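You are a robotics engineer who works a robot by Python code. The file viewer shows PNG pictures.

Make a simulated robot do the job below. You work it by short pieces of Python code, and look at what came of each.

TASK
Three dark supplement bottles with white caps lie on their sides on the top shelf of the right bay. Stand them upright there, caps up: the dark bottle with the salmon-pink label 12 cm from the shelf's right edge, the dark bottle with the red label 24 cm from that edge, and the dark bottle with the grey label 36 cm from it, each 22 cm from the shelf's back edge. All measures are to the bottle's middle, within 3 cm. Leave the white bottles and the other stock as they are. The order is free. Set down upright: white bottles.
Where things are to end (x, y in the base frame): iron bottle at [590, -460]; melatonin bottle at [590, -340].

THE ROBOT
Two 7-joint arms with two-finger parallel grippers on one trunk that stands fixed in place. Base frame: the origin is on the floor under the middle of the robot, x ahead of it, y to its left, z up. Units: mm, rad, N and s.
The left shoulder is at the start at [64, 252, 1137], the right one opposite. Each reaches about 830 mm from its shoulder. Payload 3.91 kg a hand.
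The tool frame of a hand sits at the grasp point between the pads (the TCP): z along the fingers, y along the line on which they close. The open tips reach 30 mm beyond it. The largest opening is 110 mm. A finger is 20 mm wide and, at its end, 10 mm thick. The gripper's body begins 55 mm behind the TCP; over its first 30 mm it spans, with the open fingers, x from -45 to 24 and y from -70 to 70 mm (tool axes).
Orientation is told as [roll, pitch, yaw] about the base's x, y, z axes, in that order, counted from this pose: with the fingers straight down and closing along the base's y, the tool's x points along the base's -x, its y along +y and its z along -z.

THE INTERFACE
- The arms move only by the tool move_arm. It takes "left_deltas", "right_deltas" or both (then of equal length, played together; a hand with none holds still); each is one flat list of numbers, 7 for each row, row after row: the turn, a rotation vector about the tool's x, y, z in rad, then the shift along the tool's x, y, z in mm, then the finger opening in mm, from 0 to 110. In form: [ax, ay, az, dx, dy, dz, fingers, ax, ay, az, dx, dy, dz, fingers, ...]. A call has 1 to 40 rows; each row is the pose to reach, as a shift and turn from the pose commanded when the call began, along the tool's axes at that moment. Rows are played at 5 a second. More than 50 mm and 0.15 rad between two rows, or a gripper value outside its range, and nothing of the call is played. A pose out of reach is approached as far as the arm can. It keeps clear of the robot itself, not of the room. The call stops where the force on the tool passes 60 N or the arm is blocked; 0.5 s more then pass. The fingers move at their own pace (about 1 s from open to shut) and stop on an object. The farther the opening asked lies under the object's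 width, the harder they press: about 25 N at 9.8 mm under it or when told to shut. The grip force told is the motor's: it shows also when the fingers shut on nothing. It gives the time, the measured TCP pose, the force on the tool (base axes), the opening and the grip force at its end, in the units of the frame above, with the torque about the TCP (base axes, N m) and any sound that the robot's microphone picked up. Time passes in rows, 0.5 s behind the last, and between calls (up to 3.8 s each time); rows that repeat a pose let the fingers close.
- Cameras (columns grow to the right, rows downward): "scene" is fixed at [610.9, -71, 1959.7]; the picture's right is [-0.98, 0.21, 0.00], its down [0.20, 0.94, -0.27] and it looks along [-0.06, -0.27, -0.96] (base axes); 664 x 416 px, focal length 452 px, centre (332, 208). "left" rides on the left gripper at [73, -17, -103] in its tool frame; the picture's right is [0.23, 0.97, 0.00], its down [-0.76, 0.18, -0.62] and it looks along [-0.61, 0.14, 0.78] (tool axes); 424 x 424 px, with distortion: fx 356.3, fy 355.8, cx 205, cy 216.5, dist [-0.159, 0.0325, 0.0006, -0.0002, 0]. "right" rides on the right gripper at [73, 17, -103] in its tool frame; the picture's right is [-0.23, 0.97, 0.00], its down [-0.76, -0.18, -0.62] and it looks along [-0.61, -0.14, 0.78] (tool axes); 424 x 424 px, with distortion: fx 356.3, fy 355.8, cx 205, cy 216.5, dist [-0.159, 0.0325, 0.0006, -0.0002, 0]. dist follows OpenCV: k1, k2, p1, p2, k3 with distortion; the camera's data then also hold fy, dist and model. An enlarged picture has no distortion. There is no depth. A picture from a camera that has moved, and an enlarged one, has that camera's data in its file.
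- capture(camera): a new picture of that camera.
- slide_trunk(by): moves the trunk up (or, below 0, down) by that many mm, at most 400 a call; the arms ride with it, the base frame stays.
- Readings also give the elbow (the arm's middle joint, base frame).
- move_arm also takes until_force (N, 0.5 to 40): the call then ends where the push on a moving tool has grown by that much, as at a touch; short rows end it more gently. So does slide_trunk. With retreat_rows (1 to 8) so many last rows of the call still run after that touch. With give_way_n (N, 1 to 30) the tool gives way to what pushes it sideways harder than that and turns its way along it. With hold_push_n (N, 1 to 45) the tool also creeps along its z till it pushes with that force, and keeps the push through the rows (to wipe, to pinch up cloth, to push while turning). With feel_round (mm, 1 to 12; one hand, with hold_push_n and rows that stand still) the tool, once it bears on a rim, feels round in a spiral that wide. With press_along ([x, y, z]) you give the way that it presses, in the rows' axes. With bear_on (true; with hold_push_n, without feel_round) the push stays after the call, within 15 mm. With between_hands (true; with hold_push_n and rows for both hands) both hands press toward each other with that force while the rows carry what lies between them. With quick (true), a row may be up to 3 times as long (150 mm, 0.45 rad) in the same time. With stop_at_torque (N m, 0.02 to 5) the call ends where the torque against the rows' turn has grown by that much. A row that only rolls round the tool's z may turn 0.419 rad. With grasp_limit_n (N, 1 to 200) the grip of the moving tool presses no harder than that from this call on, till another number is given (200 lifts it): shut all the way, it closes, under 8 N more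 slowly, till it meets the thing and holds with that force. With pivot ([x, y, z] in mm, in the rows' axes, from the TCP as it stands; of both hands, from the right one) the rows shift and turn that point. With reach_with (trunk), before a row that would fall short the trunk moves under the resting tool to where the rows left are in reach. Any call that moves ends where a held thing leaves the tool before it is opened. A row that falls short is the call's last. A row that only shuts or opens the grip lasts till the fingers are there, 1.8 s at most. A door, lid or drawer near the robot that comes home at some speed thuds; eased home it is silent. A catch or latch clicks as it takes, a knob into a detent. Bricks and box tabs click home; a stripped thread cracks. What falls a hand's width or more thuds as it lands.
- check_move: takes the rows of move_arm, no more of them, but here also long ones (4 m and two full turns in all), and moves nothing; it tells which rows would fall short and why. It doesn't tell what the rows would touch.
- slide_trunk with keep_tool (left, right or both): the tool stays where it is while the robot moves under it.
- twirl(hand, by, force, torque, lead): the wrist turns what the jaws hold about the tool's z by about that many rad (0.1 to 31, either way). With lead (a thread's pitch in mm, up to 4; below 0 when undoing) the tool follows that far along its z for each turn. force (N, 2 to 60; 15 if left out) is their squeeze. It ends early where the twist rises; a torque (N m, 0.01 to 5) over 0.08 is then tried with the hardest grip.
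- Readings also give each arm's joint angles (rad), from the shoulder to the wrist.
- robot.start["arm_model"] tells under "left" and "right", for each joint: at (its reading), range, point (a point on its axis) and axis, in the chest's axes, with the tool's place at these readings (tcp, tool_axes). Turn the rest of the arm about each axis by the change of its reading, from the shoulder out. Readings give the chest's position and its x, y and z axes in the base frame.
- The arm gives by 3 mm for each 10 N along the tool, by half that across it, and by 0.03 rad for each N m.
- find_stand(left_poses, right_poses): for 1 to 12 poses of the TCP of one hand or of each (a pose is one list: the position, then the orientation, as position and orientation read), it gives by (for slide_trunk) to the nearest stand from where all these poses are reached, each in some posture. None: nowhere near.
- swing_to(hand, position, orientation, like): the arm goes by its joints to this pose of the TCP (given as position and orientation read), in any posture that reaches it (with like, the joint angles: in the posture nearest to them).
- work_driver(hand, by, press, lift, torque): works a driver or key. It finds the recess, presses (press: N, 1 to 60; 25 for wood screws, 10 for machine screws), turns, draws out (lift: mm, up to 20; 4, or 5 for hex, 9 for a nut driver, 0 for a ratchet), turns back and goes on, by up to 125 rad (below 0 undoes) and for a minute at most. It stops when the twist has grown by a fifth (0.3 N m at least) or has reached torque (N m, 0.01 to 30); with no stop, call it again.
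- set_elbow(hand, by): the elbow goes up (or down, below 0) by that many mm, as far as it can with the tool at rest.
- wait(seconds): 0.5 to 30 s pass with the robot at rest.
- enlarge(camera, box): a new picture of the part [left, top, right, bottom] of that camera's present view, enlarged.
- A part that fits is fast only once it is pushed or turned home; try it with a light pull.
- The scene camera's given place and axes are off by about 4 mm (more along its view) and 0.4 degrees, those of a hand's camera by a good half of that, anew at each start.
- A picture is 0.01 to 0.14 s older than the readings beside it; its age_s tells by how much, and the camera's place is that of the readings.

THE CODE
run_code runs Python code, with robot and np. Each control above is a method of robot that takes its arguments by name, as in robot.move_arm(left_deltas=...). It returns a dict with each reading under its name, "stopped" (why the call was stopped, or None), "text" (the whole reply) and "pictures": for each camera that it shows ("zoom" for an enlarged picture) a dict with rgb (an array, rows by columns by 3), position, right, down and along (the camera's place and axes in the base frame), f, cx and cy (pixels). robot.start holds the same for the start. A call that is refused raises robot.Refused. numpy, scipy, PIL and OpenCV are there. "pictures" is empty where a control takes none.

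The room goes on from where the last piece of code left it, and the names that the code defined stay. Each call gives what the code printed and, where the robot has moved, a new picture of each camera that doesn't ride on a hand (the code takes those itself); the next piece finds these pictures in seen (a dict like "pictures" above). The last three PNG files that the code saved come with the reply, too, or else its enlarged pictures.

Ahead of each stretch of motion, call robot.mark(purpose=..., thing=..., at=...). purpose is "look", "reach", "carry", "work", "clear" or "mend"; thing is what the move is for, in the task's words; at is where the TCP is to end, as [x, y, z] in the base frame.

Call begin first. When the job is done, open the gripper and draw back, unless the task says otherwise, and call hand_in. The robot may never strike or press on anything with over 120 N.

Request:
begin()

```text
The code runs in /workdir/runs/start0.
t: 0.0
left_position: [433.3, -17.7, 1249.2]
left_orientation: [0.0, 0.0, 0.002]
left_contact_force: [0.1, -1.0, 0.2]
left_moment: [-0.03, 0.02, -0.01]
left_grip_width: 110.1
left_grip_force: 0.1
left_joint angles: [2.524, 0.073, -1.269, 1.293, 1.986, -1.995, 1.389]
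left_elbow: [357.1, 248.1, 1297.3]
right_position: [381.5, -376.1, 1264.3]
right_orientation: [0.0, -0.001, 0.0]
right_contact_force: [-0.7, -0.1, 0.4]
right_moment: [0.04, 0.01, -0.01]
right_grip_width: 110.3
right_grip_force: 0.0
right_joint angles: [0.26, 2.189, 0.759, 1.71, -0.862, 1.894, -2.576]
right_elbow: [129.4, -510.5, 1336.5]
trunk travel left (down, up): [-400.0, 114.0]
chest position: [46.1, -0.8, 1146.1]
chest axes: [[0.8929, -0.0002, -0.4503], [0.0002, 1.0, 0.0], [0.4503, -0.0001, 0.8929]]
at 0 s; pictures: scene
```

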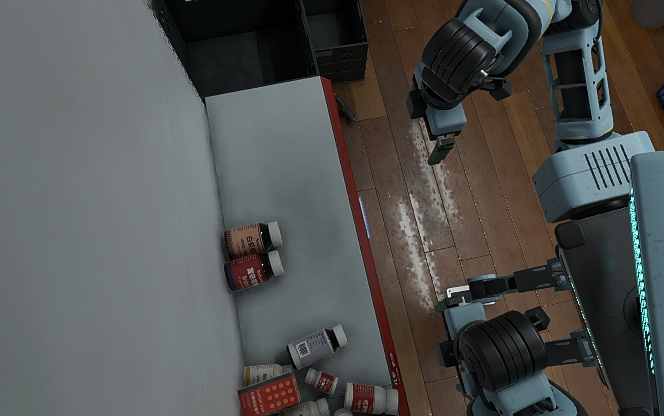

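```python
from PIL import Image
import json
print({k:(v if k not in('pictures',) else None) for k,v in robot.start.items()})
def save(p,name,scale=1):
    im=Image.fromarray(np.asarray(p['rgb']).astype(np.uint8))
    if scale!=1: im=im.resize((int(im.width*scale),int(im.height*scale)),Image.LANCZOS)
    im.save(name)
S=robot.capture(camera='scene')['pictures']['scene']
print({k:v for k,v in S.items() if k!='rgb'})
L0=robot.capture(camera='left')['pictures']['left']
R0=robot.capture(camera='right')['pictures']['right']
print({k:v for k,v in L0.items() if k!='rgb'})
print({k:v for k,v in R0.items() if k!='rgb'})
save(S,'s.png',2);save(L0,'l.png',2);save(R0,'r.png',2)
```

```text
{'stopped': None, 'text': 't: 0.0\nleft_position: [433.3, -17.7, 1249.2]\nleft_orientation: [0.0, 0.0, 0.002]\nleft_contact_force: [0.1, -1.0, 0.2]\nleft_moment: [-0.03, 0.02, -0.01]\nleft_grip_width: 110.1\nleft_grip_force: 0.1\nleft_joint angles: [2.524, 0.073, -1.269, 1.293, 1.986, -1.995, 1.389]\nleft_elbow: [357.1, 248.1, 1297.3]\nright_position: [381.5, -376.1, 1264.3]\nright_orientation: [0.0, -0.001, 0.0]\nright_contact_force: [-0.7, -0.1, 0.4]\nright_moment: [0.04, 0.01, -0.01]\nright_grip_width: 110.3\nright_grip_force: 0.0\nright_joint angles: [0.26, 2.189, 0.759, 1.71, -0.862, 1.894, -2.576]\nright_elbow: [129.4, -510.5, 1336.5]\ntrunk travel left (down, up): [-400.0, 114.0]\nchest position: [46.1, -0.8, 1146.1]\nchest axes: [[0.8929, -0.0002, -0.4503], [0.0002, 1.0, 0.0], [0.4503, -0.0001, 0.8929]]', 't': 0.0, 'left_position': [433.3, -17.7, 1249.2], 'left_orientation': [0.0, 0.0, 0.002], 'left_contact_force': [0.1, -1.0, 0.2], 'left_moment': [-0.03, 0.02, -0.01], 'left_grip_width': 110.1, 'left_grip_force': 0.1, 'left_joint angles': [2.524, 0.073, -1.269, 1.293, 1.986, -1.995, 1.389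], 'left_elbow': [357.1, 248.1, 1297.3], 'right_position': [381.5, -376.1, 1264.3], 'right_orientation': [0.0, -0.001, 0.0], 'right_contact_force': [-0.7, -0.1, 0.4], 'right_moment': [0.04, 0.01, -0.01], 'right_grip_width': 110.3, 'right_grip_force': 0.0, 'right_joint angles': [0.26, 2.189, 0.759, 1.71, -0.862, 1.894, -2.576], 'right_elbow': [129.4, -510.5, 1336.5], 'trunk travel left (down, up)': [-400.0, 114.0], 'chest position': [46.1, -0.8, 1146.1], 'chest axes': [[0.8929, -0.0002, -0.4503], [0.0002, 1.0, 0.0], [0.4503, -0.0001, 0.8929]], 'pictures': None, 'arm_model': {'left': {'at': [2.52427, 0.07295, -1.26903, 1.29416, 1.98618, -1.99421, 1.38893], 'range': [[-1.15192, 2.96706], [-0.40143, 2.56563], [-2.56563, 2.56563], [0.03491, 2.51327], [-2.86234, 2.86234], [-2.00713, 2.00713], [-3.00197, 3.00197]], 'point': [[20.0, 182.0, 0.0], [20.0, 252.0, 0.0], [77.6, 259.3, 81.2], [206.1, 247.7, 277.5], [220.8, 169.5, 342.6], [213.1, -17.7, 435.0], [237.9, -17.7, 385.9]], 'axis': [[0.0, -1.0, 0.0], [-0.8154, 0.0, 0.5789], [-0.5773, -0.0729, -0.8132], [0.7911, -0.2965, -0.535], [0.0367, 0.8961, -0.4423], [-0.8779, -0.1825, -0.4426], [-0.4503, 0.0007, 0.8929]], 'slides': [False, False, False, False, False, False, False], 'tcp': [298.7, -17.8, 265.3], 'tool_axes': [[-0.8929, -0.0016, -0.4503], [-0.0011, 1.0, -0.0013], [0.4503, -0.0007, -0.8929]]}, 'right': {'at': [0.25988, 2.18864, 0.75852, 1.70972, -0.86289, 1.89298, -2.57558], 'range': [[-1.15192, 2.96706], [-0.40143, 2.56563], [-2.56563, 2.56563], [0.03491, 2.51327], [-2.86234, 2.86234], [-2.00713, 2.00713], [-3.00197, 3.00197]], 'point': [[20.0, -182.0, 0.0], [20.0, -252.0, 0.0], [5.1, -333.4, 55.9], [-12.8, -511.3, 208.2], [41.4, -484.0, 291.1], [161.0, -377.9, 425.6], [185.8, -377.9, 376.5]], 'axis': [[0.0, -1.0, 0.0], [-0.9664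, 0.0, -0.257], [-0.1489, -0.8151, 0.5599], [-0.8168, 0.4205, 0.395], [0.5726, 0.5076, 0.6438], [-0.4778, 0.8447, -0.2411], [0.4507, 0.0001, -0.8927]], 'slides': [False, False, False, False, False, False, False], 'tcp': [246.6, -377.9, 256.0], 'tool_axes': [[-0.8927, 0.0013, -0.4507], [0.0011, 1.0, 0.0007], [0.4507, 0.0001, -0.8927]]}}}
{'position': array([ 610.9,  -71. , 1959.7]), 'right': array([-0.9781,  0.2081,  0.    ]), 'down': array([ 0.2003,  0.9414, -0.2713]), 'along': array([-0.0564, -0.2653, -0.9625]), 'f': 451.5, 'cx': 332.0, 'cy': 208.0, 'age_s': 0.097}
{'position': array([ 359.3,  -34.6, 1351.5]), 'right': array([-2.292e-01,  9.733e-01, -4.000e-04]), 'down': array([0.7612, 0.1795, 0.6232]), 'along': array([ 0.6066,  0.1425, -0.7821]), 'f': 356.3, 'cx': 205.0, 'cy': 216.5, 'fy': 355.8, 'dist': array([-0.159 ,  0.0325,  0.0006, -0.0002,  0.    ]), 'model': 'radial', 'age_s': 0.034}
{'position': array([ 309.2, -360.5, 1366.1]), 'right': array([0.2299, 0.9732, 0.    ]), 'down': array([ 0.761 , -0.1798,  0.6234]), 'along': array([ 0.6067, -0.1433, -0.7819]), 'f': 356.3, 'cx': 205.0, 'cy': 216.5, 'fy': 355.8, 'dist': array([-0.159 ,  0.0325,  0.0006, -0.0002,  0.    ]), 'model': 'radial', 'age_s': 0.035}
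at 0 s; pictures: s.png, l.png, r.png
```

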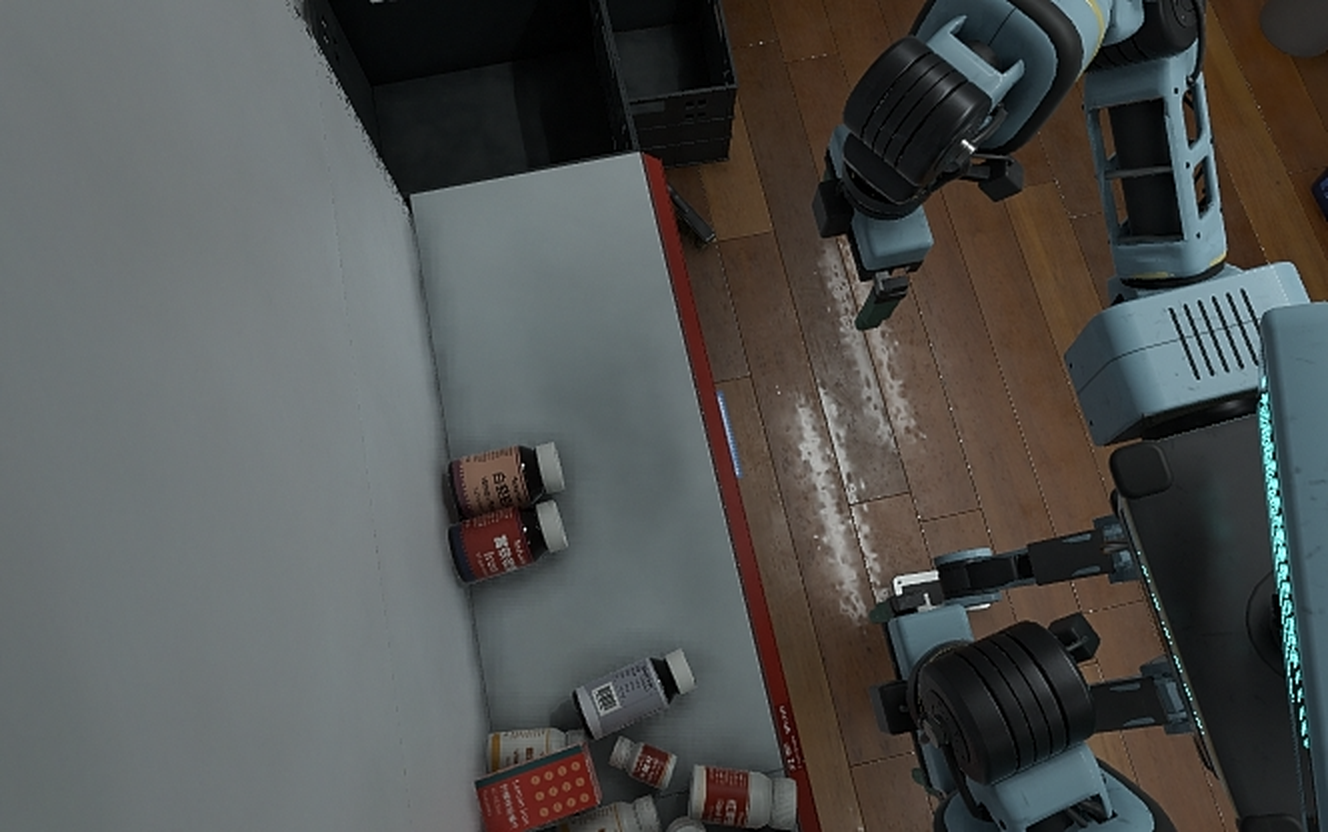

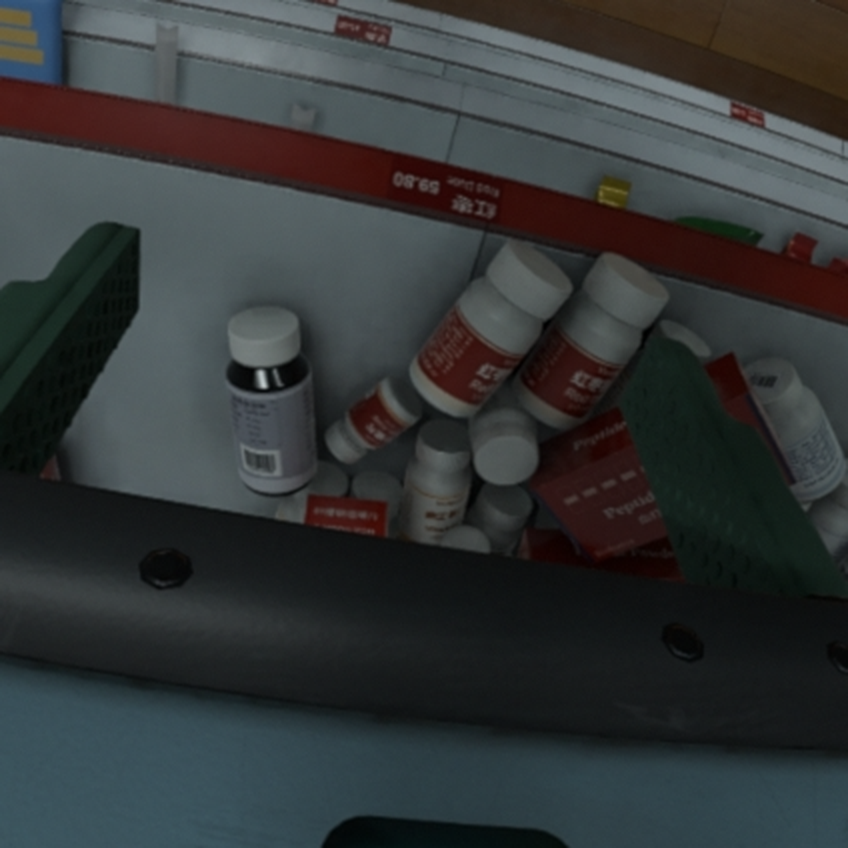

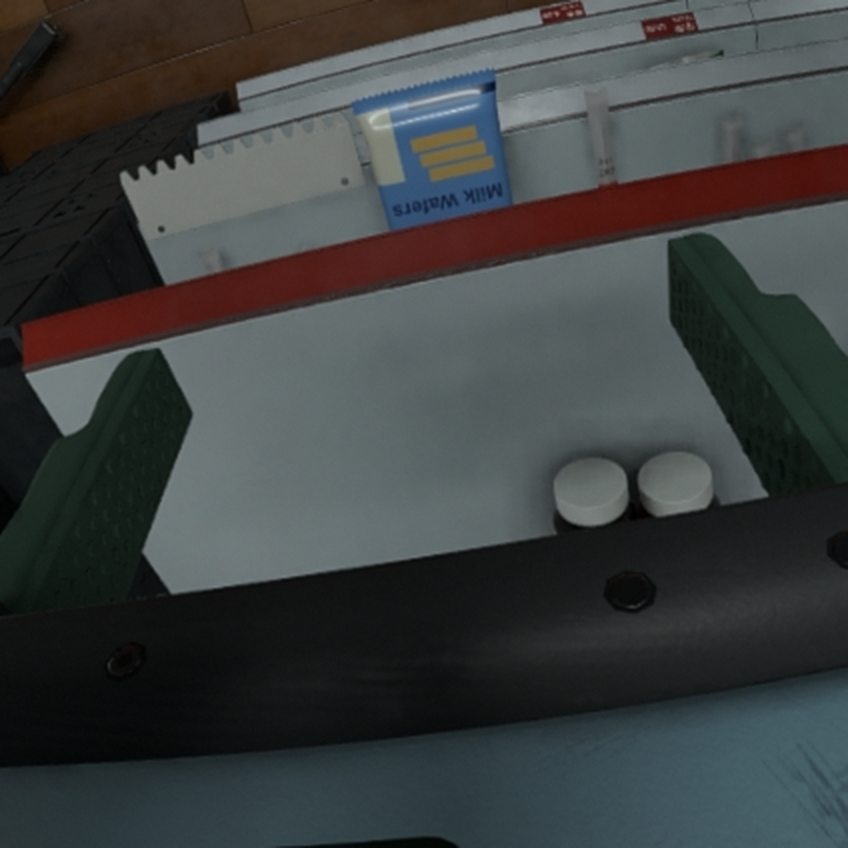

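```python
Z1=robot.enlarge(camera='scene',box=[205,205,305,305])['pictures']['zoom']
Z2=robot.enlarge(camera='scene',box=[265,306,375,416])['pictures']['zoom']
Z3=robot.enlarge(camera='scene',box=[190,50,350,130])['pictures']['zoom']
for z in (Z1,Z2,Z3): print(z['rgb'].shape,{k:v for k,v in z.items() if k!='rgb'})
```

```text
(416, 664, 3) {'position': array([ 610.9,  -71. , 1959.7]), 'right': array([-0.9781,  0.2081,  0.    ]), 'down': array([ 0.2003,  0.9414, -0.2713]), 'along': array([-0.0564, -0.2653, -0.9625]), 'f': 1878.1, 'cx': 652.3, 'cy': 12.5, 'age_s': 0.097}
(416, 664, 3) {'position': array([ 610.9,  -71. , 1959.7]), 'right': array([-0.9781,  0.2081,  0.    ]), 'down': array([ 0.2003,  0.9414, -0.2713]), 'along': array([-0.0564, -0.2653, -0.9625]), 'f': 1707.4, 'cx': 377.4, 'cy': -370.6, 'age_s': 0.097}
(416, 664, 3) {'position': array([ 610.9,  -71. , 1959.7]), 'right': array([-0.9781,  0.2081,  0.    ]), 'down': array([ 0.2003,  0.9414, -0.2713]), 'along': array([-0.0564, -0.2653, -0.9625]), 'f': 1873.6, 'cx': 589.3, 'cy': 697.7, 'age_s': 0.097}
at 0 s; pictures: 005_zoom.png, 006_zoom.png, 007_zoom.png
```

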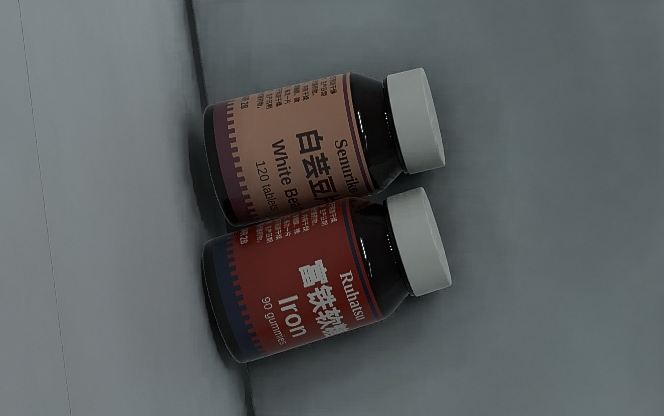

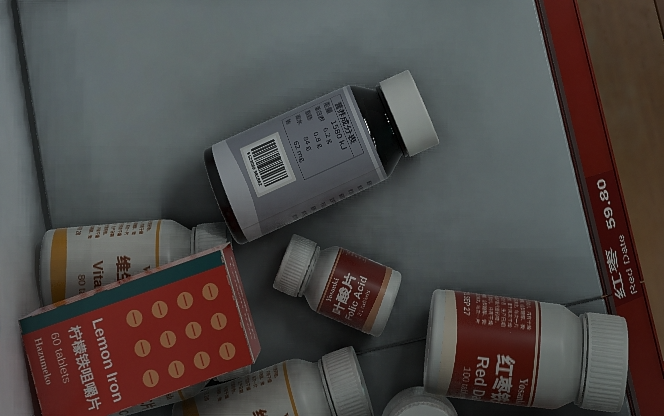

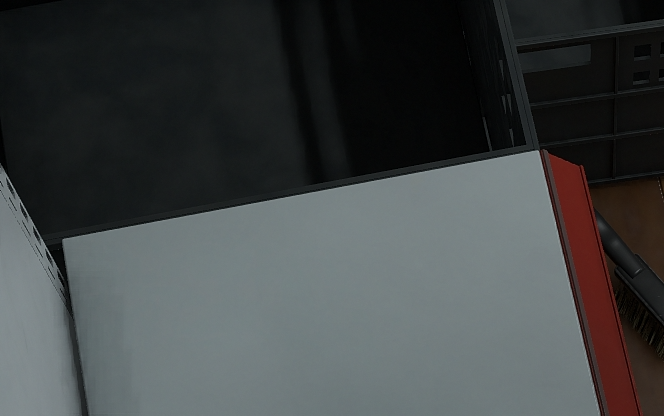

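```python
import cv2
def ray(p,u,v):
    if 'dist' in p and p.get('dist') is not None:
        K=np.array([[p['f'],0,p['cx']],[0,p.get('fy',p['f']),p['cy']],[0,0,1]])
        x,y=cv2.undistortPointsIter(np.array([[[u,v]]],float),K,np.array(p['dist'],float),None,None,(3,100,1e-9))[0,0]
    else:
        x=(u-p['cx'])/p['f'];y=(v-p['cy'])/p.get('fy',p['f'])
    d=x*np.array(p['right'])+y*np.array(p['down'])+np.array(p['along'])
    return np.array(p['position'],float),d/np.linalg.norm(d)
def onz(p,u,v,z):
    o,d=ray(p,u,v);return o+d*(z-o[2])/d[2]
def tri(*obs):
    A=np.zeros((3,3));b=np.zeros(3);rs=[]
    for p,u,v in obs:
        o,d=ray(p,u,v);M=np.eye(3)-np.outer(d,d);A+=M;b+=M@o;rs.append((o,M))
    X=np.linalg.solve(A,b)
    return X.round(1),[round(float(np.linalg.norm(M@(X-o))),1) for o,M in rs]
def proj(p,X):
    X=np.atleast_2d(np.array(X,float))-np.array(p['position'])
    c=np.stack([X@np.array(p['right']),X@np.array(p['down']),X@np.array(p['along'])],1)
    x=c[:,0]/c[:,2];y=c[:,1]/c[:,2]
    if p.get('dist') is not None:
        k1,k2,p1,p2,k3=p['dist'];r2=x*x+y*y;s=1+k1*r2+k2*r2*r2+k3*r2**3
        x,y=x*s+2*p1*x*y+p2*(r2+2*x*x),y*s+p1*(r2+2*y*y)+2*p2*x*y
    return np.stack([p['cx']+p['f']*x,p['cy']+p.get('fy',p['f'])*y],1)
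print('front right corner',tri((Z3,540,150),(R0,13,186)))
print('seam front',tri((Z2,606,296),(L0,243,116)))
ZR=robot.enlarge(camera='right',box=[260,200,380,280])['pictures']['zoom']
ZL=robot.enlarge(camera='left',box=[80,140,240,270])['pictures']['zoom']
for z in (ZR,ZL): print(z['rgb'].shape,{k:v for k,v in z.items() if k!='rgb'})
```

```text
front right corner (array([ 509.3, -692.7,  954.9]), [0.5, 0.5])
seam front (array([508.8,  48.8, 955.6]), [2.5, 2.5])
(424, 424, 3) {'position': array([ 309.2, -360.5, 1366.1]), 'right': array([0.2299, 0.9732, 0.    ]), 'down': array([ 0.761 , -0.1798,  0.6234]), 'along': array([ 0.6067, -0.1433, -0.7819]), 'f': 1180.4, 'cx': -183.1, 'cy': 130.3, 'age_s': 0.035}
(424, 424, 3) {'position': array([ 359.3,  -34.6, 1351.5]), 'right': array([-2.292e-01,  9.733e-01, -4.000e-04]), 'down': array([0.7612, 0.1795, 0.6232]), 'along': array([ 0.6066,  0.1425, -0.7821]), 'f': 922.4, 'cx': 332.4, 'cy': 243.0, 'age_s': 0.034}
at 0 s; pictures: 008_zoom.png, 009_zoom.png
```

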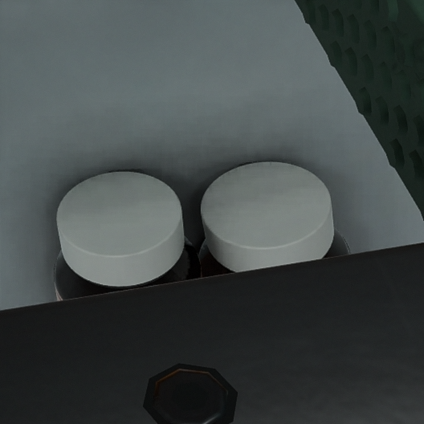

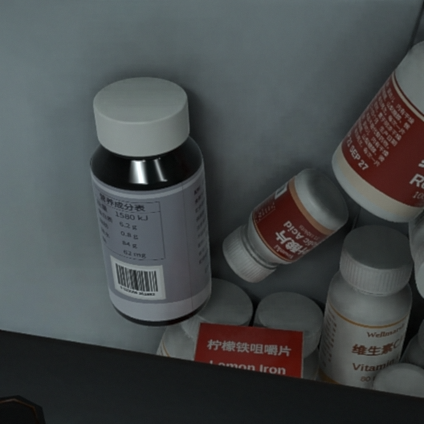

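```python
for n,uv in dict(backR=(62,239),frontR=(540,150)).items(): print(n,onz(Z3,*uv,955).round(1))
print('back edge',onz(Z1,197,20,955),onz(Z1,250,400,955),onz(Z2,45,220,955))
print('pink cap face',tri((Z1,433,117),(ZR,119,213)))
print('red cap face',tri((Z1,437,236),(ZR,266,205)))
print('grey cap face',tri((Z2,424,106),(ZL,140,100)))
Za=robot.enlarge(camera='scene',box=[215,213,295,298])['pictures']['zoom']
Zb=robot.enlarge(camera='scene',box=[275,315,355,385])['pictures']['zoom']
save(Za,'a.png',2);save(Zb,'b.png',2)
```

```text
backR [ 801.3 -692.5  955. ]
frontR [ 509.4 -692.1  955. ]
back edge [ 800.16201261 -396.30218311  955.        ] [ 802.71168491 -185.07718239  955.        ] [804.26398556 -52.14647962 955.        ]
pink cap face (array([ 680.7, -310.2,  983.2]), [2.3, 2.3])
red cap face (array([ 690.2, -247.2,  983.4]), [2.6, 2.6])
grey cap face (array([585. , -69.9, 982.3]), [1.9, 1.9])
at 0 s; pictures: a.png, b.png
```

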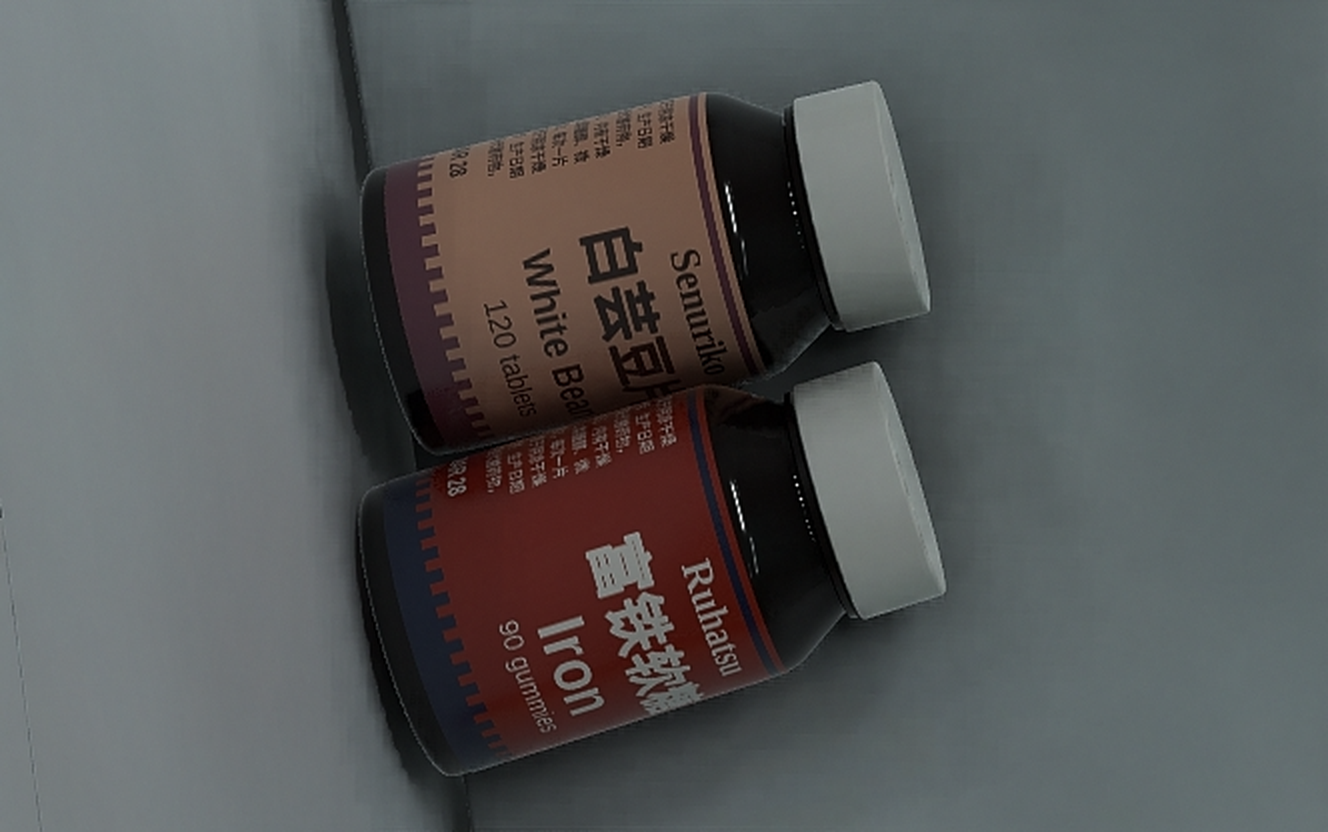

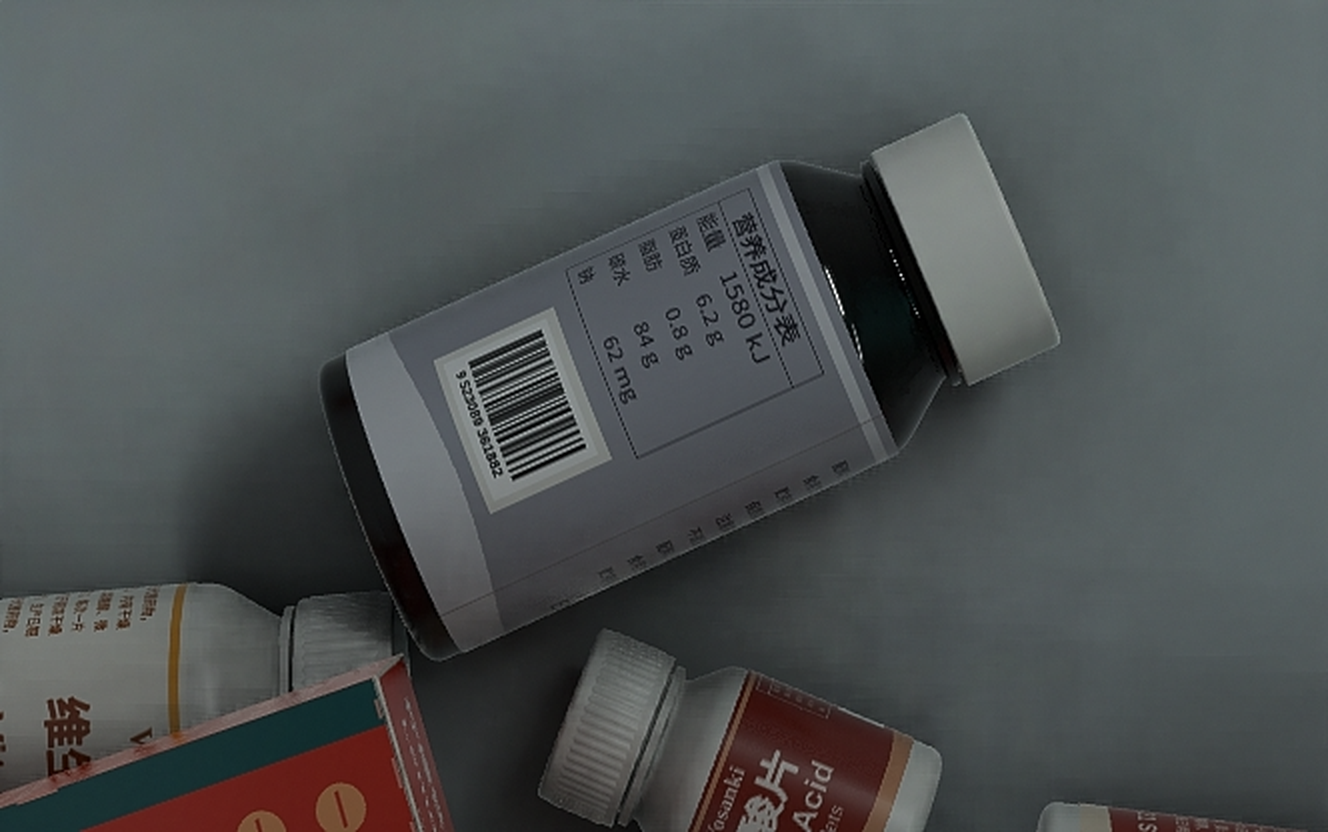

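```python
def P(p,u,v,z): return onz(p,u/2,v/2,z)
def sil(p,a,b,z):
    A=P(p,*a,z);B=P(p,*b,z);return ((A+B)/2).round(1),round(float(np.linalg.norm(A-B)),1)
zc=987
print('pink cap end',sil(Za,(877,80),(931,314),zc),'capbase',sil(Za,(793,100),(842,332),zc),'shoulder',sil(Za,(705,92),(770,380),zc),'base',sil(Za,(366,172),(428,455),zc))
print('red cap end',sil(Za,(877,361),(947,594),zc),'capbase',sil(Za,(792,386),(860,619),zc),'shoulder',sil(Za,(704,384),(785,671),zc),'base',sil(Za,(358,490),(442,778),zc))
zc=984
print('grey cap end',sil(Zb,(964,112),(1061,342),zc),'capbase',sil(Zb,(872,153),(969,384),zc),'shoulder',sil(Zb,(777,159),(898,455),zc),'base',sil(Zb,(316,368),(432,664),zc))
print('folic cap',P(Zb,605,629,972),P(Zb,680,660,972),P(Zb,745,668,975),P(Zb,940,745,975))
print('vit cap',P(Zb,395,592,977),P(Zb,300,595,977), 'box corner',P(Zb,402,655,1020))
print(tri((Z2,229,243),(ZL,199,323)))
```

```text
pink cap end (array([ 679. , -307.1,  987. ]), 55.6) capbase (array([ 698.8, -306.8,  987. ]), 54.9) shoulder (array([ 717.2, -306.2,  987. ]), 68.3) base (array([ 794.6, -304.5,  987. ]), 66.7)
red cap end (array([ 688.5, -244.2,  987. ]), 54.6) capbase (array([ 708.1, -242.7,  987. ]), 54.4) shoulder (array([ 726.6, -241.1,  987. ]), 66.7) base (array([ 804.4, -233.7,  987. ]), 66.7)
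grey cap end (array([585.4, -68. , 984. ]), 42.2) capbase (array([602.6, -64.5, 984. ]), 42.3) shoulder (array([618.2, -61.3, 984. ]), 53.9) base (array([703.6, -44.1, 984. ]), 53.0)
folic cap [668.86561315 -16.83754324 972.        ] [657.12167141  -9.14103561 972.        ] [646.24055703  -5.70890743 975.        ] [615.88962597  13.54437091 975.        ]
vit cap [702.98646226 -30.62628132 977.        ] [719.1782621  -33.56832095 977.        ] box corner [ 699.64610139  -22.46926546 1020.        ]
(array([702.1, -23.7, 998.2]), [2.5, 2.5])
at 0 s; pictures: none, as the robot has not moved
```

```python
from scipy.spatial.transform import Rotation as Rot, Slerp
R_0=np.diag([-1.,1,-1])
def o2R(o): return Rot.from_euler('xyz',o).as_matrix()@R_0
def R2o(R): return Rot.from_matrix(R@R_0.T).as_euler('xyz')
def Rz(a): return Rot.from_euler('z',a,degrees=True).as_matrix()
def Ry(a): return Rot.from_euler('y',a,degrees=True).as_matrix()
def Rgrasp(yaw,phi): return Rz(yaw)@Ry(-phi)@R_0
def Rplace(az,phi): return Rz(az-180)@Ry(90-phi)@R_0
state=dict(robot.start)
def cur(h='right'): return np.array(state[h+'_position'],float),o2R(state[h+'_orientation'])
def rows(poses,h='right',base=None):
    p0,Rr=base if base is not None else cur(h);out=[]
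    for p,R,g in poses:
        out+=list(Rot.from_matrix(Rr.T@R).as_rotvec())+list(Rr.T@(np.array(p,float)-p0))+[g]
    return [float(x) for x in out]
def slerp(Ra,Rb,t): return Ra@Rot.from_rotvec(Rot.from_matrix(Ra.T@Rb).as_rotvec()*t).as_matrix()
phi=35
Rg=Rgrasp(1.3,phi)
def mid(sign,az,t): # roll about tool z while the tool z swings
    return Rz(1.3+(az-1.3)*t)@Ry(-(phi+(90-2*phi)*t))@R_0@Rz(sign*180*t)
print(np.abs(mid(1,-20,1)-Rplace(-20,phi)).max())
for sign in (1,-1):
  for az in (10,-20,-50):
    poses=[([680,-310,1080],Rg,90),([735,-310,996],Rg,90),([690,-330,1080],Rg,60)]
    for t in (.25,.5,.75,1): poses.append(([690-105*t,-330-250*t,1080],mid(sign,az,t),60))
    poses.append(([582,-580,1018],mid(sign,az,1),60))
    r=robot.check_move(right_deltas=rows(poses));print(sign,az,r['text'])
print(r.keys())
Zh=robot.enlarge(camera='scene',box=[390,10,530,175])['pictures']['zoom']
Zh2=robot.enlarge(camera='scene',box=[420,265,570,416])['pictures']['zoom']
```

```text
1.1102230246251565e-16
1 10 every row is in reach
1 -20 right hand would fall short: row 7, 8 (row 7: joint 7 at its end (1 is at the shoulder); short by 36.0 mm and 2.897 rad; another posture of the arm reaches the last pose; with reach_with the robot looks for a place from which the rows are in reach)
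1 -50 right hand would fall short: row 7, 8 (row 7: joint 7 at its end (1 is at the shoulder); short by 31.0 mm and 2.461 rad; another posture of the arm reaches the last pose; with reach_with the robot looks for a place from which the rows are in reach)
-1 10 right hand would fall short: row 4, 5, 6, 7 (row 4: joint 7 at its end (1 is at the shoulder); short by 29.0 mm and 0.349 rad; another posture of the arm reaches the last pose; with reach_with the robot looks for a place from which the rows are in reach)
-1 -20 right hand would fall short: row 4, 5, 6, 7, 8 (row 4: joint 7 at its end (1 is at the shoulder); short by 17.0 mm and 0.192 rad; another posture of the arm reaches the last pose; with reach_with the robot looks for a place from which the rows are in reach)
-1 -50 right hand would fall short: row 5, 6, 7, 8 (row 5: joint 7 at its end (1 is at the shoulder); short by 65.0 mm and 0.628 rad; another posture of the arm reaches the last pose; with reach_with the robot looks for a place from which the rows are in reach)
dict_keys(['stopped', 'text', 'right hand would fall short', 'pictures'])
at 0 s; pictures: scene, 018_zoom.png, 019_zoom.png
```

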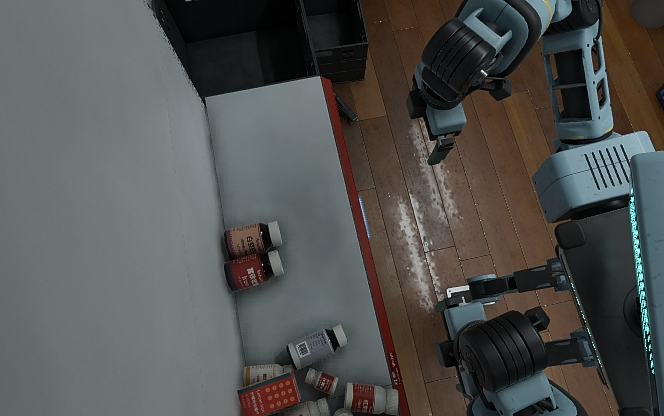

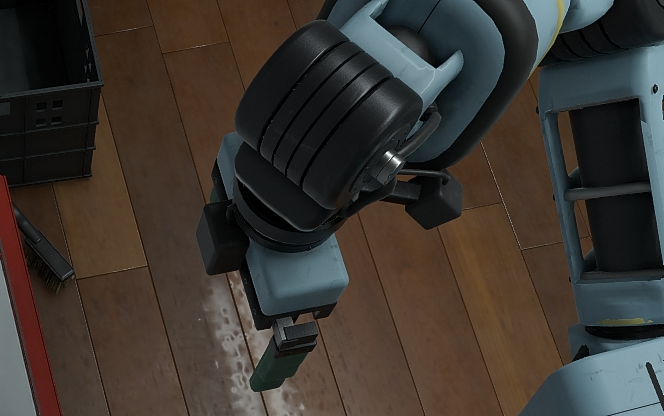

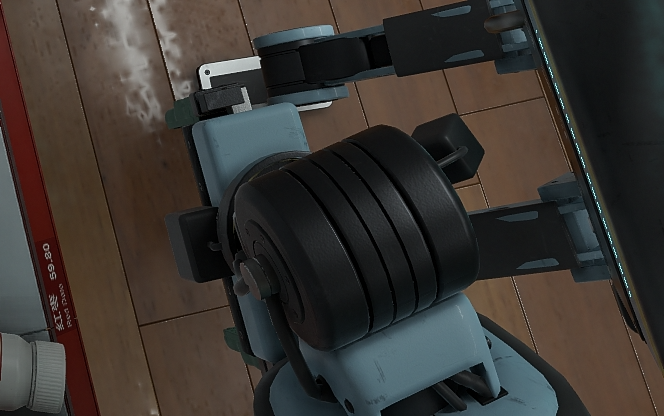

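```python
AM=robot.start['arm_model']
def fk(q,h='right',st=None):
    st=st or state
    m=AM[h];C=np.array(st['chest axes']).T;c=np.array(st['chest position'])
    T=np.eye(4);pts=[];axs=[]
    for i in range(7):
        a=np.array(m['axis'][i]);a=a/np.linalg.norm(a);p=np.array(m['point'][i])
        pts.append(C@(T[:3,:3]@p+T[:3,3])+c);axs.append(C@T[:3,:3]@a)
        Ri=Rot.from_rotvec(a*(q[i]-m['at'][i])).as_matrix();Ti=np.eye(4);Ti[:3,:3]=Ri;Ti[:3,3]=p-Ri@p;T=T@Ti
    p=C@(T[:3,:3]@np.array(m['tcp'])+T[:3,3])+c
    R=C@T[:3,:3]@np.array(m['tool_axes']).T
    return p,R,np.array(pts),np.array(axs)
def ik(q,p,R,h='right',it=30):
    q=np.array(q,float);rg=np.array(AM[h]['range'])
    for _ in range(it):
        pp,RR,pts,axs=fk(q,h)
        e=np.r_[(p-pp)/300,Rot.from_matrix(R@RR.T).as_rotvec()]
        if np.linalg.norm(e)<1e-3:break
        J=np.array([np.r_[np.cross(axs[i],pp-pts[i])/300,axs[i]] for i in range(7)]).T
        q=np.clip(q+J.T@np.linalg.solve(J@J.T+1e-3*np.eye(6),e),rg[:,0],rg[:,1])
    return q,np.linalg.norm(e)
def sim(poses,q=None,h='right',show=True):
    q=np.array(state[h+'_joint angles']) if q is None else q
    pa,Ra,_,_=fk(q,h)
    for p,R,g in poses:
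        p=np.array(p,float)
        for t in np.linspace(0,1,11)[1:]:
            q,e=ik(q,pa+(p-pa)*t,slerp(Ra,R,t),h)
        pa,Ra=p,R
        if show: print(p.round(),q.round(2),round(e,3),'elbow',fk(q,h)[2][3].round())
    return q
for az in (10,-20):
    poses=[([680,-310,1080],Rg,90),([735,-310,996],Rg,90),([690,-330,1080],Rg,60)]
    for t in (.25,.5,.75,1): poses.append(([690-105*t,-330-250*t,1080],mid(1,az,t),60))
    poses.append(([582,-580,1018],mid(1,az,1),60))
    sim(poses);print()
for phi in (30,35,40):
  Rg=Rgrasp(1.3,phi)
  for az in (30,20,10,0,-10):
    poses=[([680,-310,1080],Rg,90),([735,-310,996],Rg,90),([690,-330,1060],Rg,60)]
    for t in (.25,.5,.75,1): poses.append(([690-105*t,-330-250*t,1060],mid(1,az,t),60))
    poses.append(([582,-580,1018],mid(1,az,1),60))
    r=robot.check_move(right_deltas=rows(poses));print(phi,az,r['text'][:130])
```

```text
[ 680. -310. 1080.] [-0.43  2.5   0.76  1.44 -1.37  0.81 -2.47] 0.0 elbow [ 295. -437. 1294.]
[ 735. -310.  996.] [-0.74  2.57  0.9   1.18 -1.43  0.74 -2.54] 0.011 elbow [ 343. -414. 1225.]
[ 690. -330. 1080.] [-0.52  2.44  0.89  1.38 -1.42  0.88 -2.54] 0.0 elbow [ 298. -451. 1270.]
[ 664. -392. 1080.] [-0.43  2.24  0.82  1.51 -1.49  0.78 -1.84] 0.001 elbow [ 252. -500. 1260.]
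[ 638. -455. 1080.] [-0.37  2.04  0.79  1.57 -1.51  0.72 -1.22] 0.001 elbow [ 204. -540. 1235.]
[ 611. -518. 1080.] [-0.32  1.86  0.79  1.56 -1.43  0.68 -0.7 ] 0.0 elbow [ 160. -566. 1202.]
[ 585. -580. 1080.] [-0.29  1.71  0.8   1.48 -1.26  0.68 -0.27] 0.0 elbow [ 125. -580. 1171.]
[ 582. -580. 1018.] [-0.4   1.69  0.75  1.5  -1.22  0.52 -0.33] 0.0 elbow [ 123. -581. 1158.]

[ 680. -310. 1080.] [-0.43  2.5   0.76  1.44 -1.37  0.81 -2.47] 0.0 elbow [ 295. -437. 1294.]
[ 735. -310.  996.] [-0.74  2.57  0.9   1.18 -1.43  0.74 -2.54] 0.011 elbow [ 343. -414. 1225.]
[ 690. -330. 1080.] [-0.52  2.44  0.89  1.38 -1.42  0.88 -2.54] 0.0 elbow [ 298. -451. 1270.]
[ 664. -392. 1080.] [-0.41  2.28  0.78  1.53 -1.58  0.81 -1.62] 0.001 elbow [ 256. -492. 1270.]
[ 638. -455. 1080.] [-0.34  2.1   0.74  1.63 -1.78  0.8  -0.73] 0.0 elbow [ 214. -529. 1250.]
[ 611. -518. 1080.] [-0.32  1.91  0.78  1.69 -1.97  0.84  0.09] 0.0 elbow [ 172. -559. 1215.]
[ 585. -580. 1080.] [-0.33  1.74  0.85  1.7  -2.12  0.85  0.86] 0.0 elbow [ 134. -577. 1178.]
[ 582. -580. 1018.] [-0.44  1.73  0.79  1.73 -2.27  0.74  1.01] 0.0 elbow [ 134. -578. 1165.]

30 30 every row is in reach
30 20 every row is in reach
30 10 every row is in reach
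30 0 every row is in reach
30 -10 right hand would fall short: row 7, 8 (row 7: joint 7 at its end (1 is at the shoulder); short by 38.0 mm and 2.985 rad; another p
35 30 every row is in reach
35 20 every row is in reach
35 10 every row is in reach
35 0 every row is in reach
35 -10 right hand would fall short: row 7, 8 (row 7: joint 7 at its end (1 is at the shoulder); short by 37.0 mm and 3.054 rad; another p
40 30 every row is in reach
40 20 every row is in reach
40 10 every row is in reach
40 0 every row is in reach
40 -10 right hand would fall short: row 7, 8 (row 7: joint 7 at its end (1 is at the shoulder); short by 38.0 mm and 3.089 rad; another p
at 0 s; pictures: scene
```

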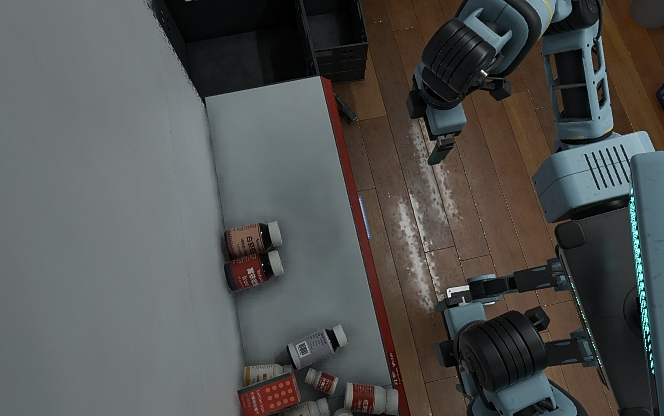

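```python
p0,Rr=cur()
def tool_plane(pic,u,v,ax,val,base):
    p0,Rr=base;o,d=ray(pic,u,v);o=Rr.T@(o-p0);d=Rr.T@d
    return (o+d*(val-o[ax])/d[ax]).round(1)
for uv in [(668,240),(670,320),(700,300),(770,495),(815,480)]: print('inner',uv,tool_plane(R0,uv[0]/2,uv[1]/2,1,55,(p0,Rr)))
for uv in [(668,240),(700,233),(718,238),(740,262),(762,292),(795,295),(848,360)]: print('x=9',uv,tool_plane(R0,uv[0]/2,uv[1]/2,0,9,(p0,Rr)))
for uv in [(160,350),(192,413)]: print('inner L',uv,tool_plane(R0,uv[0]/2,uv[1]/2,1,-55,(p0,Rr)))
print(proj(R0,[p0+Rr@np.array(a) for a in [(10,55,30),(-10,55,30),(10,-55,30),(-10,-55,30)]])*2)
Zf=robot.enlarge(camera='right',box=[300,105,424,260])['pictures']['zoom'];save(Zf,'a.png',2)
```

```text
inner (668, 240) [ 2.9 55.  36.9]
inner (670, 320) [-17.1  55.   37.1]
inner (700, 300) [-0.5 55.  16.3]
inner (770, 495) [-16.4  55.  -21.1]
inner (815, 480) [ -1.  55. -34.]
x=9 (668, 240) [ 9.  51.5 24.7]
x=9 (700, 233) [ 9.  58.  25.1]
x=9 (718, 238) [ 9.  60.3 21.7]
x=9 (740, 262) [ 9.  60.6 11.1]
x=9 (762, 292) [ 9.  60.1 -0.1]
x=9 (795, 295) [ 9.  64.5 -2.8]
x=9 (848, 360) [  9.  64. -22.]
inner L (160, 350) [  7.4 -55.   26.6]
inner L (192, 413) [-10.  -55.   26.4]
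[[677.01675137 221.37210455]
 [679.05928755 308.3286152 ]
 [159.3271277  331.60043517]
 [195.71088507 403.76474082]]
at 0 s; pictures: a.png
```

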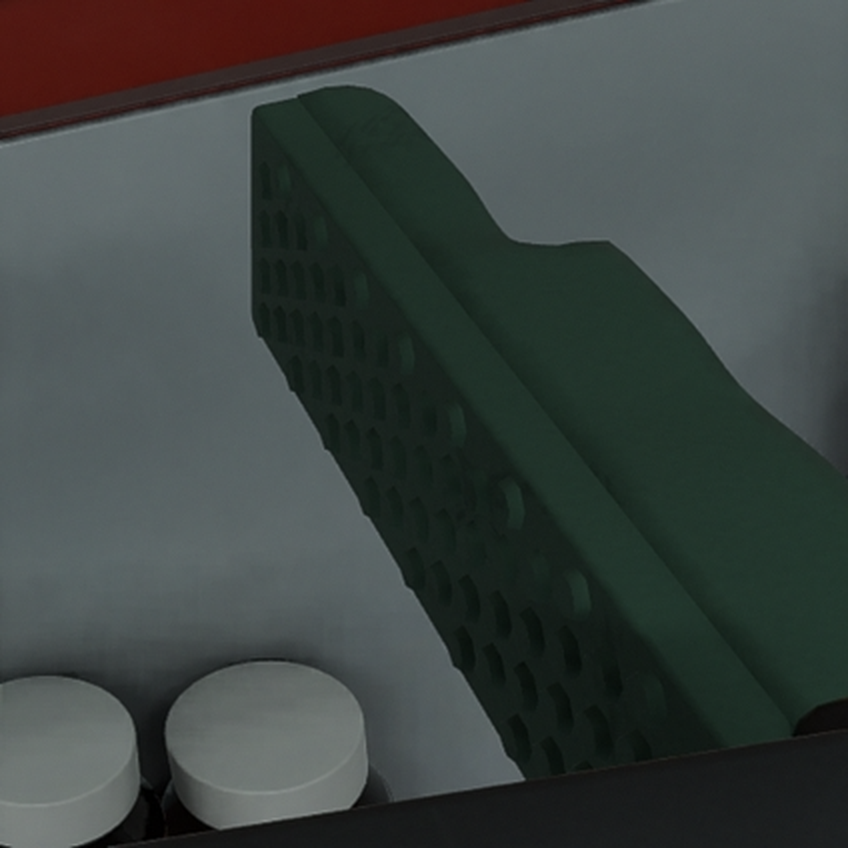

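```python
from scipy.interpolate import PchipInterpolator
def rows(poses,h='right',base=None):
    p0,Rr=base if base is not None else cur(h);out=[];prev=np.zeros(3)
    for p,R,g in poses:
        v=Rot.from_matrix(Rr.T@R).as_rotvec();n=np.linalg.norm(v)
        if n>1e-6:
            w=v*(1-2*np.pi/n)
            if np.linalg.norm(w-prev)<np.linalg.norm(v-prev): v=w
        prev=v
        out+=list(v)+list(Rr.T@(np.array(p,float)-p0))+[g]
    return [float(x) for x in out]
def sample(f,v=35,w=0.135,ramp=2.0):
    ts=np.linspace(0,1,401);Ps=[f(t) for t in ts]
    ds=[max(np.linalg.norm(b[0]-a[0])/v,Rot.from_matrix(a[1].T@b[1]).magnitude()/w,1e-6) for a,b in zip(Ps,Ps[1:])]
    s=np.r_[0,np.cumsum(ds)];n=2
    while True:
        k=np.arange(n)+.5;wt=np.minimum(1,np.minimum(k,n-k)/ramp)
        if wt.sum()>=s[-1]:break
        n+=1
    return [f(float(np.interp(x,s,ts))) for x in np.cumsum(wt)/wt.sum()*s[-1]]
def bez(pts):
    from math import comb
    pts=np.array(pts,float);n=len(pts)-1
    return lambda t: sum(comb(n,i)*t**i*(1-t)**(n-i)*pts[i] for i in range(n+1))
def go(poses,h='right',**kw):
    r=robot.move_arm(**{h+'_deltas':rows(poses,h)},**kw)
    state.update({k:v for k,v in r.items() if k!='pictures'})
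    print(len(poses),'rows; aim',np.round(poses[-1][0],1),R2o(poses[-1][1]).round(3));print(r['text']);return r
phi=35
Rg=Rgrasp(1.3,phi)
pa,Ra=cur();pe=np.array([637,-318.3,1066.])
B=bez([pa,[480,-345,1215],[585,-320,1115],pe])
poses=sample(lambda t:(B(t),slerp(Ra,Rg,t),110+(76-110)*min(1,t*1.3)),v=40)
print(robot.check_move(right_deltas=rows(poses+[([731,-329,996],Rg,76)]))['text'])
robot.mark(purpose='reach',thing='dark bottle with the salmon-pink label',at=[731,-329,996])
r=go(poses)
R1=robot.capture(camera='right')['pictures']['right'];save(R1,'r.png',2)
```

```text
every row is in reach
11 rows; aim [ 637.  -318.3 1066. ] [-0.    -0.611  0.023]
t: 2.9
left_position: [433.2, -17.6, 1249.3]
left_orientation: [0.0, 0.0, 0.002]
left_contact_force: [0.3, 0.2, 0.7]
left_moment: [0.02, 0.02, -0.02]
left_grip_width: 110.1
left_grip_force: 0.2
left_joint angles: [2.527, 0.072, -1.267, 1.292, 1.986, -1.997, 1.388]
left_elbow: [353.9, 250.2, 1298.8]
right_position: [637.2, -318.3, 1064.2]
right_orientation: [-0.001, -0.614, 0.024]
right_contact_force: [0.0, 0.1, -0.9]
right_moment: [0.0, -0.03, 0.04]
right_grip_width: 74.9
right_grip_force: 0.0
right_joint angles: [-0.342, 2.393, 0.696, 1.655, -1.491, 0.785, -2.34]
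right_elbow: [264.3, -465.7, 1301.2]
right joints allow a turn about the tool's z of: [5.411, -0.524]
trunk travel left (down, up): [-400.0, 114.0]
chest position: [45.5, 0.8, 1144.5]
chest axes: [[0.8923, 0.0, -0.4515], [0.0, 1.0, 0.0], [0.4515, 0.0, 0.8923]]
at 3 s; pictures: scene, r.png
```

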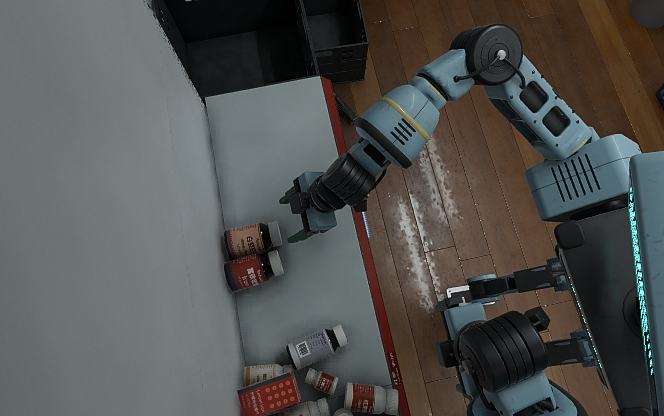

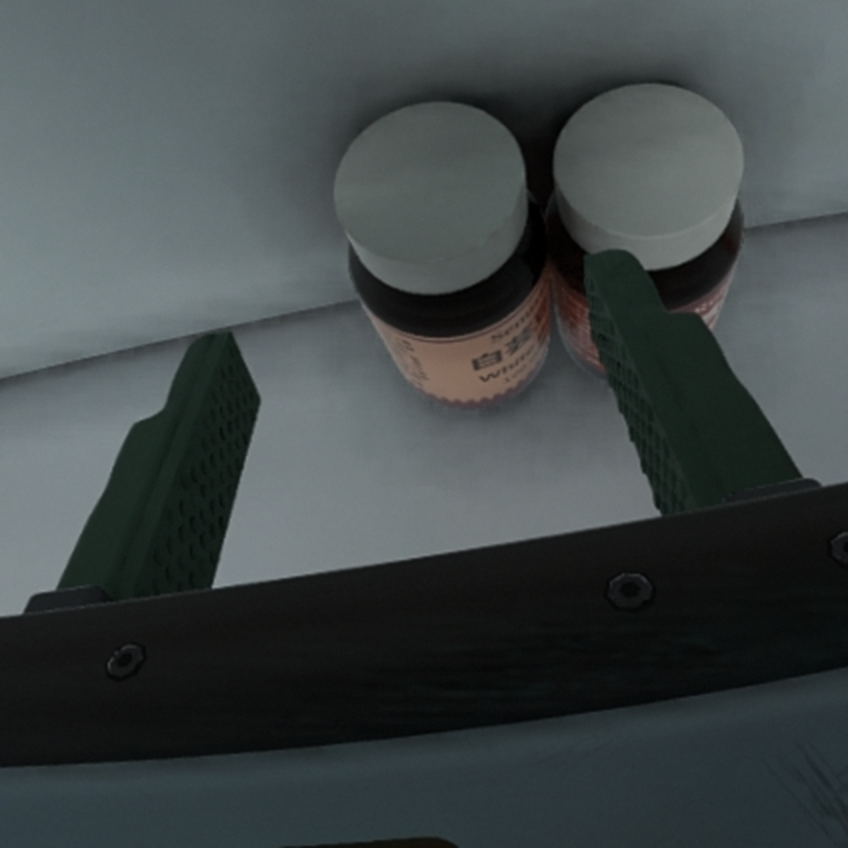

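```python
from scipy.optimize import least_squares
base=cur()
print('pink',tri((R1,431/2,183/2),(ZR,119,213)),tri((R1,431/2,183/2),(Za,904/2,197/2)),tri((R1,431/2,183/2),(Za,904/2,197/2),(ZR,119,213)))
print('red',tri((R1,649/2,162/2),(ZR,266,205)),tri((R1,649/2,162/2),(Za,912/2,477.5/2)))
def onx(p,u,v,x):
    o,d=ray(p,u,v);return (o+d*(x-o[0])/d[0]).round(1)
for uv in [(335,200),(526,172),(425,101),(435,264)]: print('pink rim',onx(R1,uv[0]/2,uv[1]/2,680))
for uv in [(554,168),(743,152),(640,83),(660,239)]: print('red rim',onx(R1,uv[0]/2,uv[1]/2,690))
for uv in [(586,257),(232,331),(640,262),(188,343)]: print('finger',tool_plane(R1,uv[0]/2,uv[1]/2,0,9,base))
print('back edge',onz(R1,0,380/2,955),onz(R1,355/2,300/2,955),onz(R1,847/2,213/2,955))
Zc=robot.enlarge(camera='scene',box=[255,165,345,255])['pictures']['zoom'];save(Zc,'a.png',2)
p0,Rr=base
print(proj(Zc,[p0+Rr@np.array(a) for a in [(10,37.5,30),(-10,37.5,30),(-10,47.5,30),(10,-37.5,30),(-10,-37.5,30)]])*2)
```

```text
pink (array([ 675.9, -312.1,  990.5]), [1.1, 1.1]) (array([ 679.3, -309.1,  987.9]), [2.3, 2.3]) (array([ 679.8, -310.4,  986.4]), [1.9, 3.3, 2.2])
red (array([ 684.1, -252.1,  991.4]), [0.4, 0.4]) (array([ 690. , -247.2,  985.8]), [3.3, 3.3])
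pink rim [ 680.  -337.9  987.2]
pink rim [ 680.  -286.   990.6]
pink rim [ 680.  -309.   959.8]
pink rim [ 680.  -313.8 1013. ]
red rim [ 690.  -276.8  983.9]
red rim [ 690.  -223.9  989.1]
red rim [ 690.  -245.7  959.2]
red rim [ 690.  -254.  1012.1]
finger [ 9.  35.1 24.7]
finger [  9.  -37.2  24.3]
finger [ 9.  44.  18.5]
finger [  9.  -46.9  23.4]
back edge [ 800.70510271 -543.60257111  955.        ] [ 797.99010058 -357.1290516   955.        ] [ 797.62021765 -136.04669653  955.        ]
[[617.89050748 665.97809591]
 [542.28334116 671.7761875 ]
 [551.46647991 714.58676005]
 [549.93231246 356.49635374]
 [475.02719262 358.23696054]]
at 3 s; pictures: a.png
```

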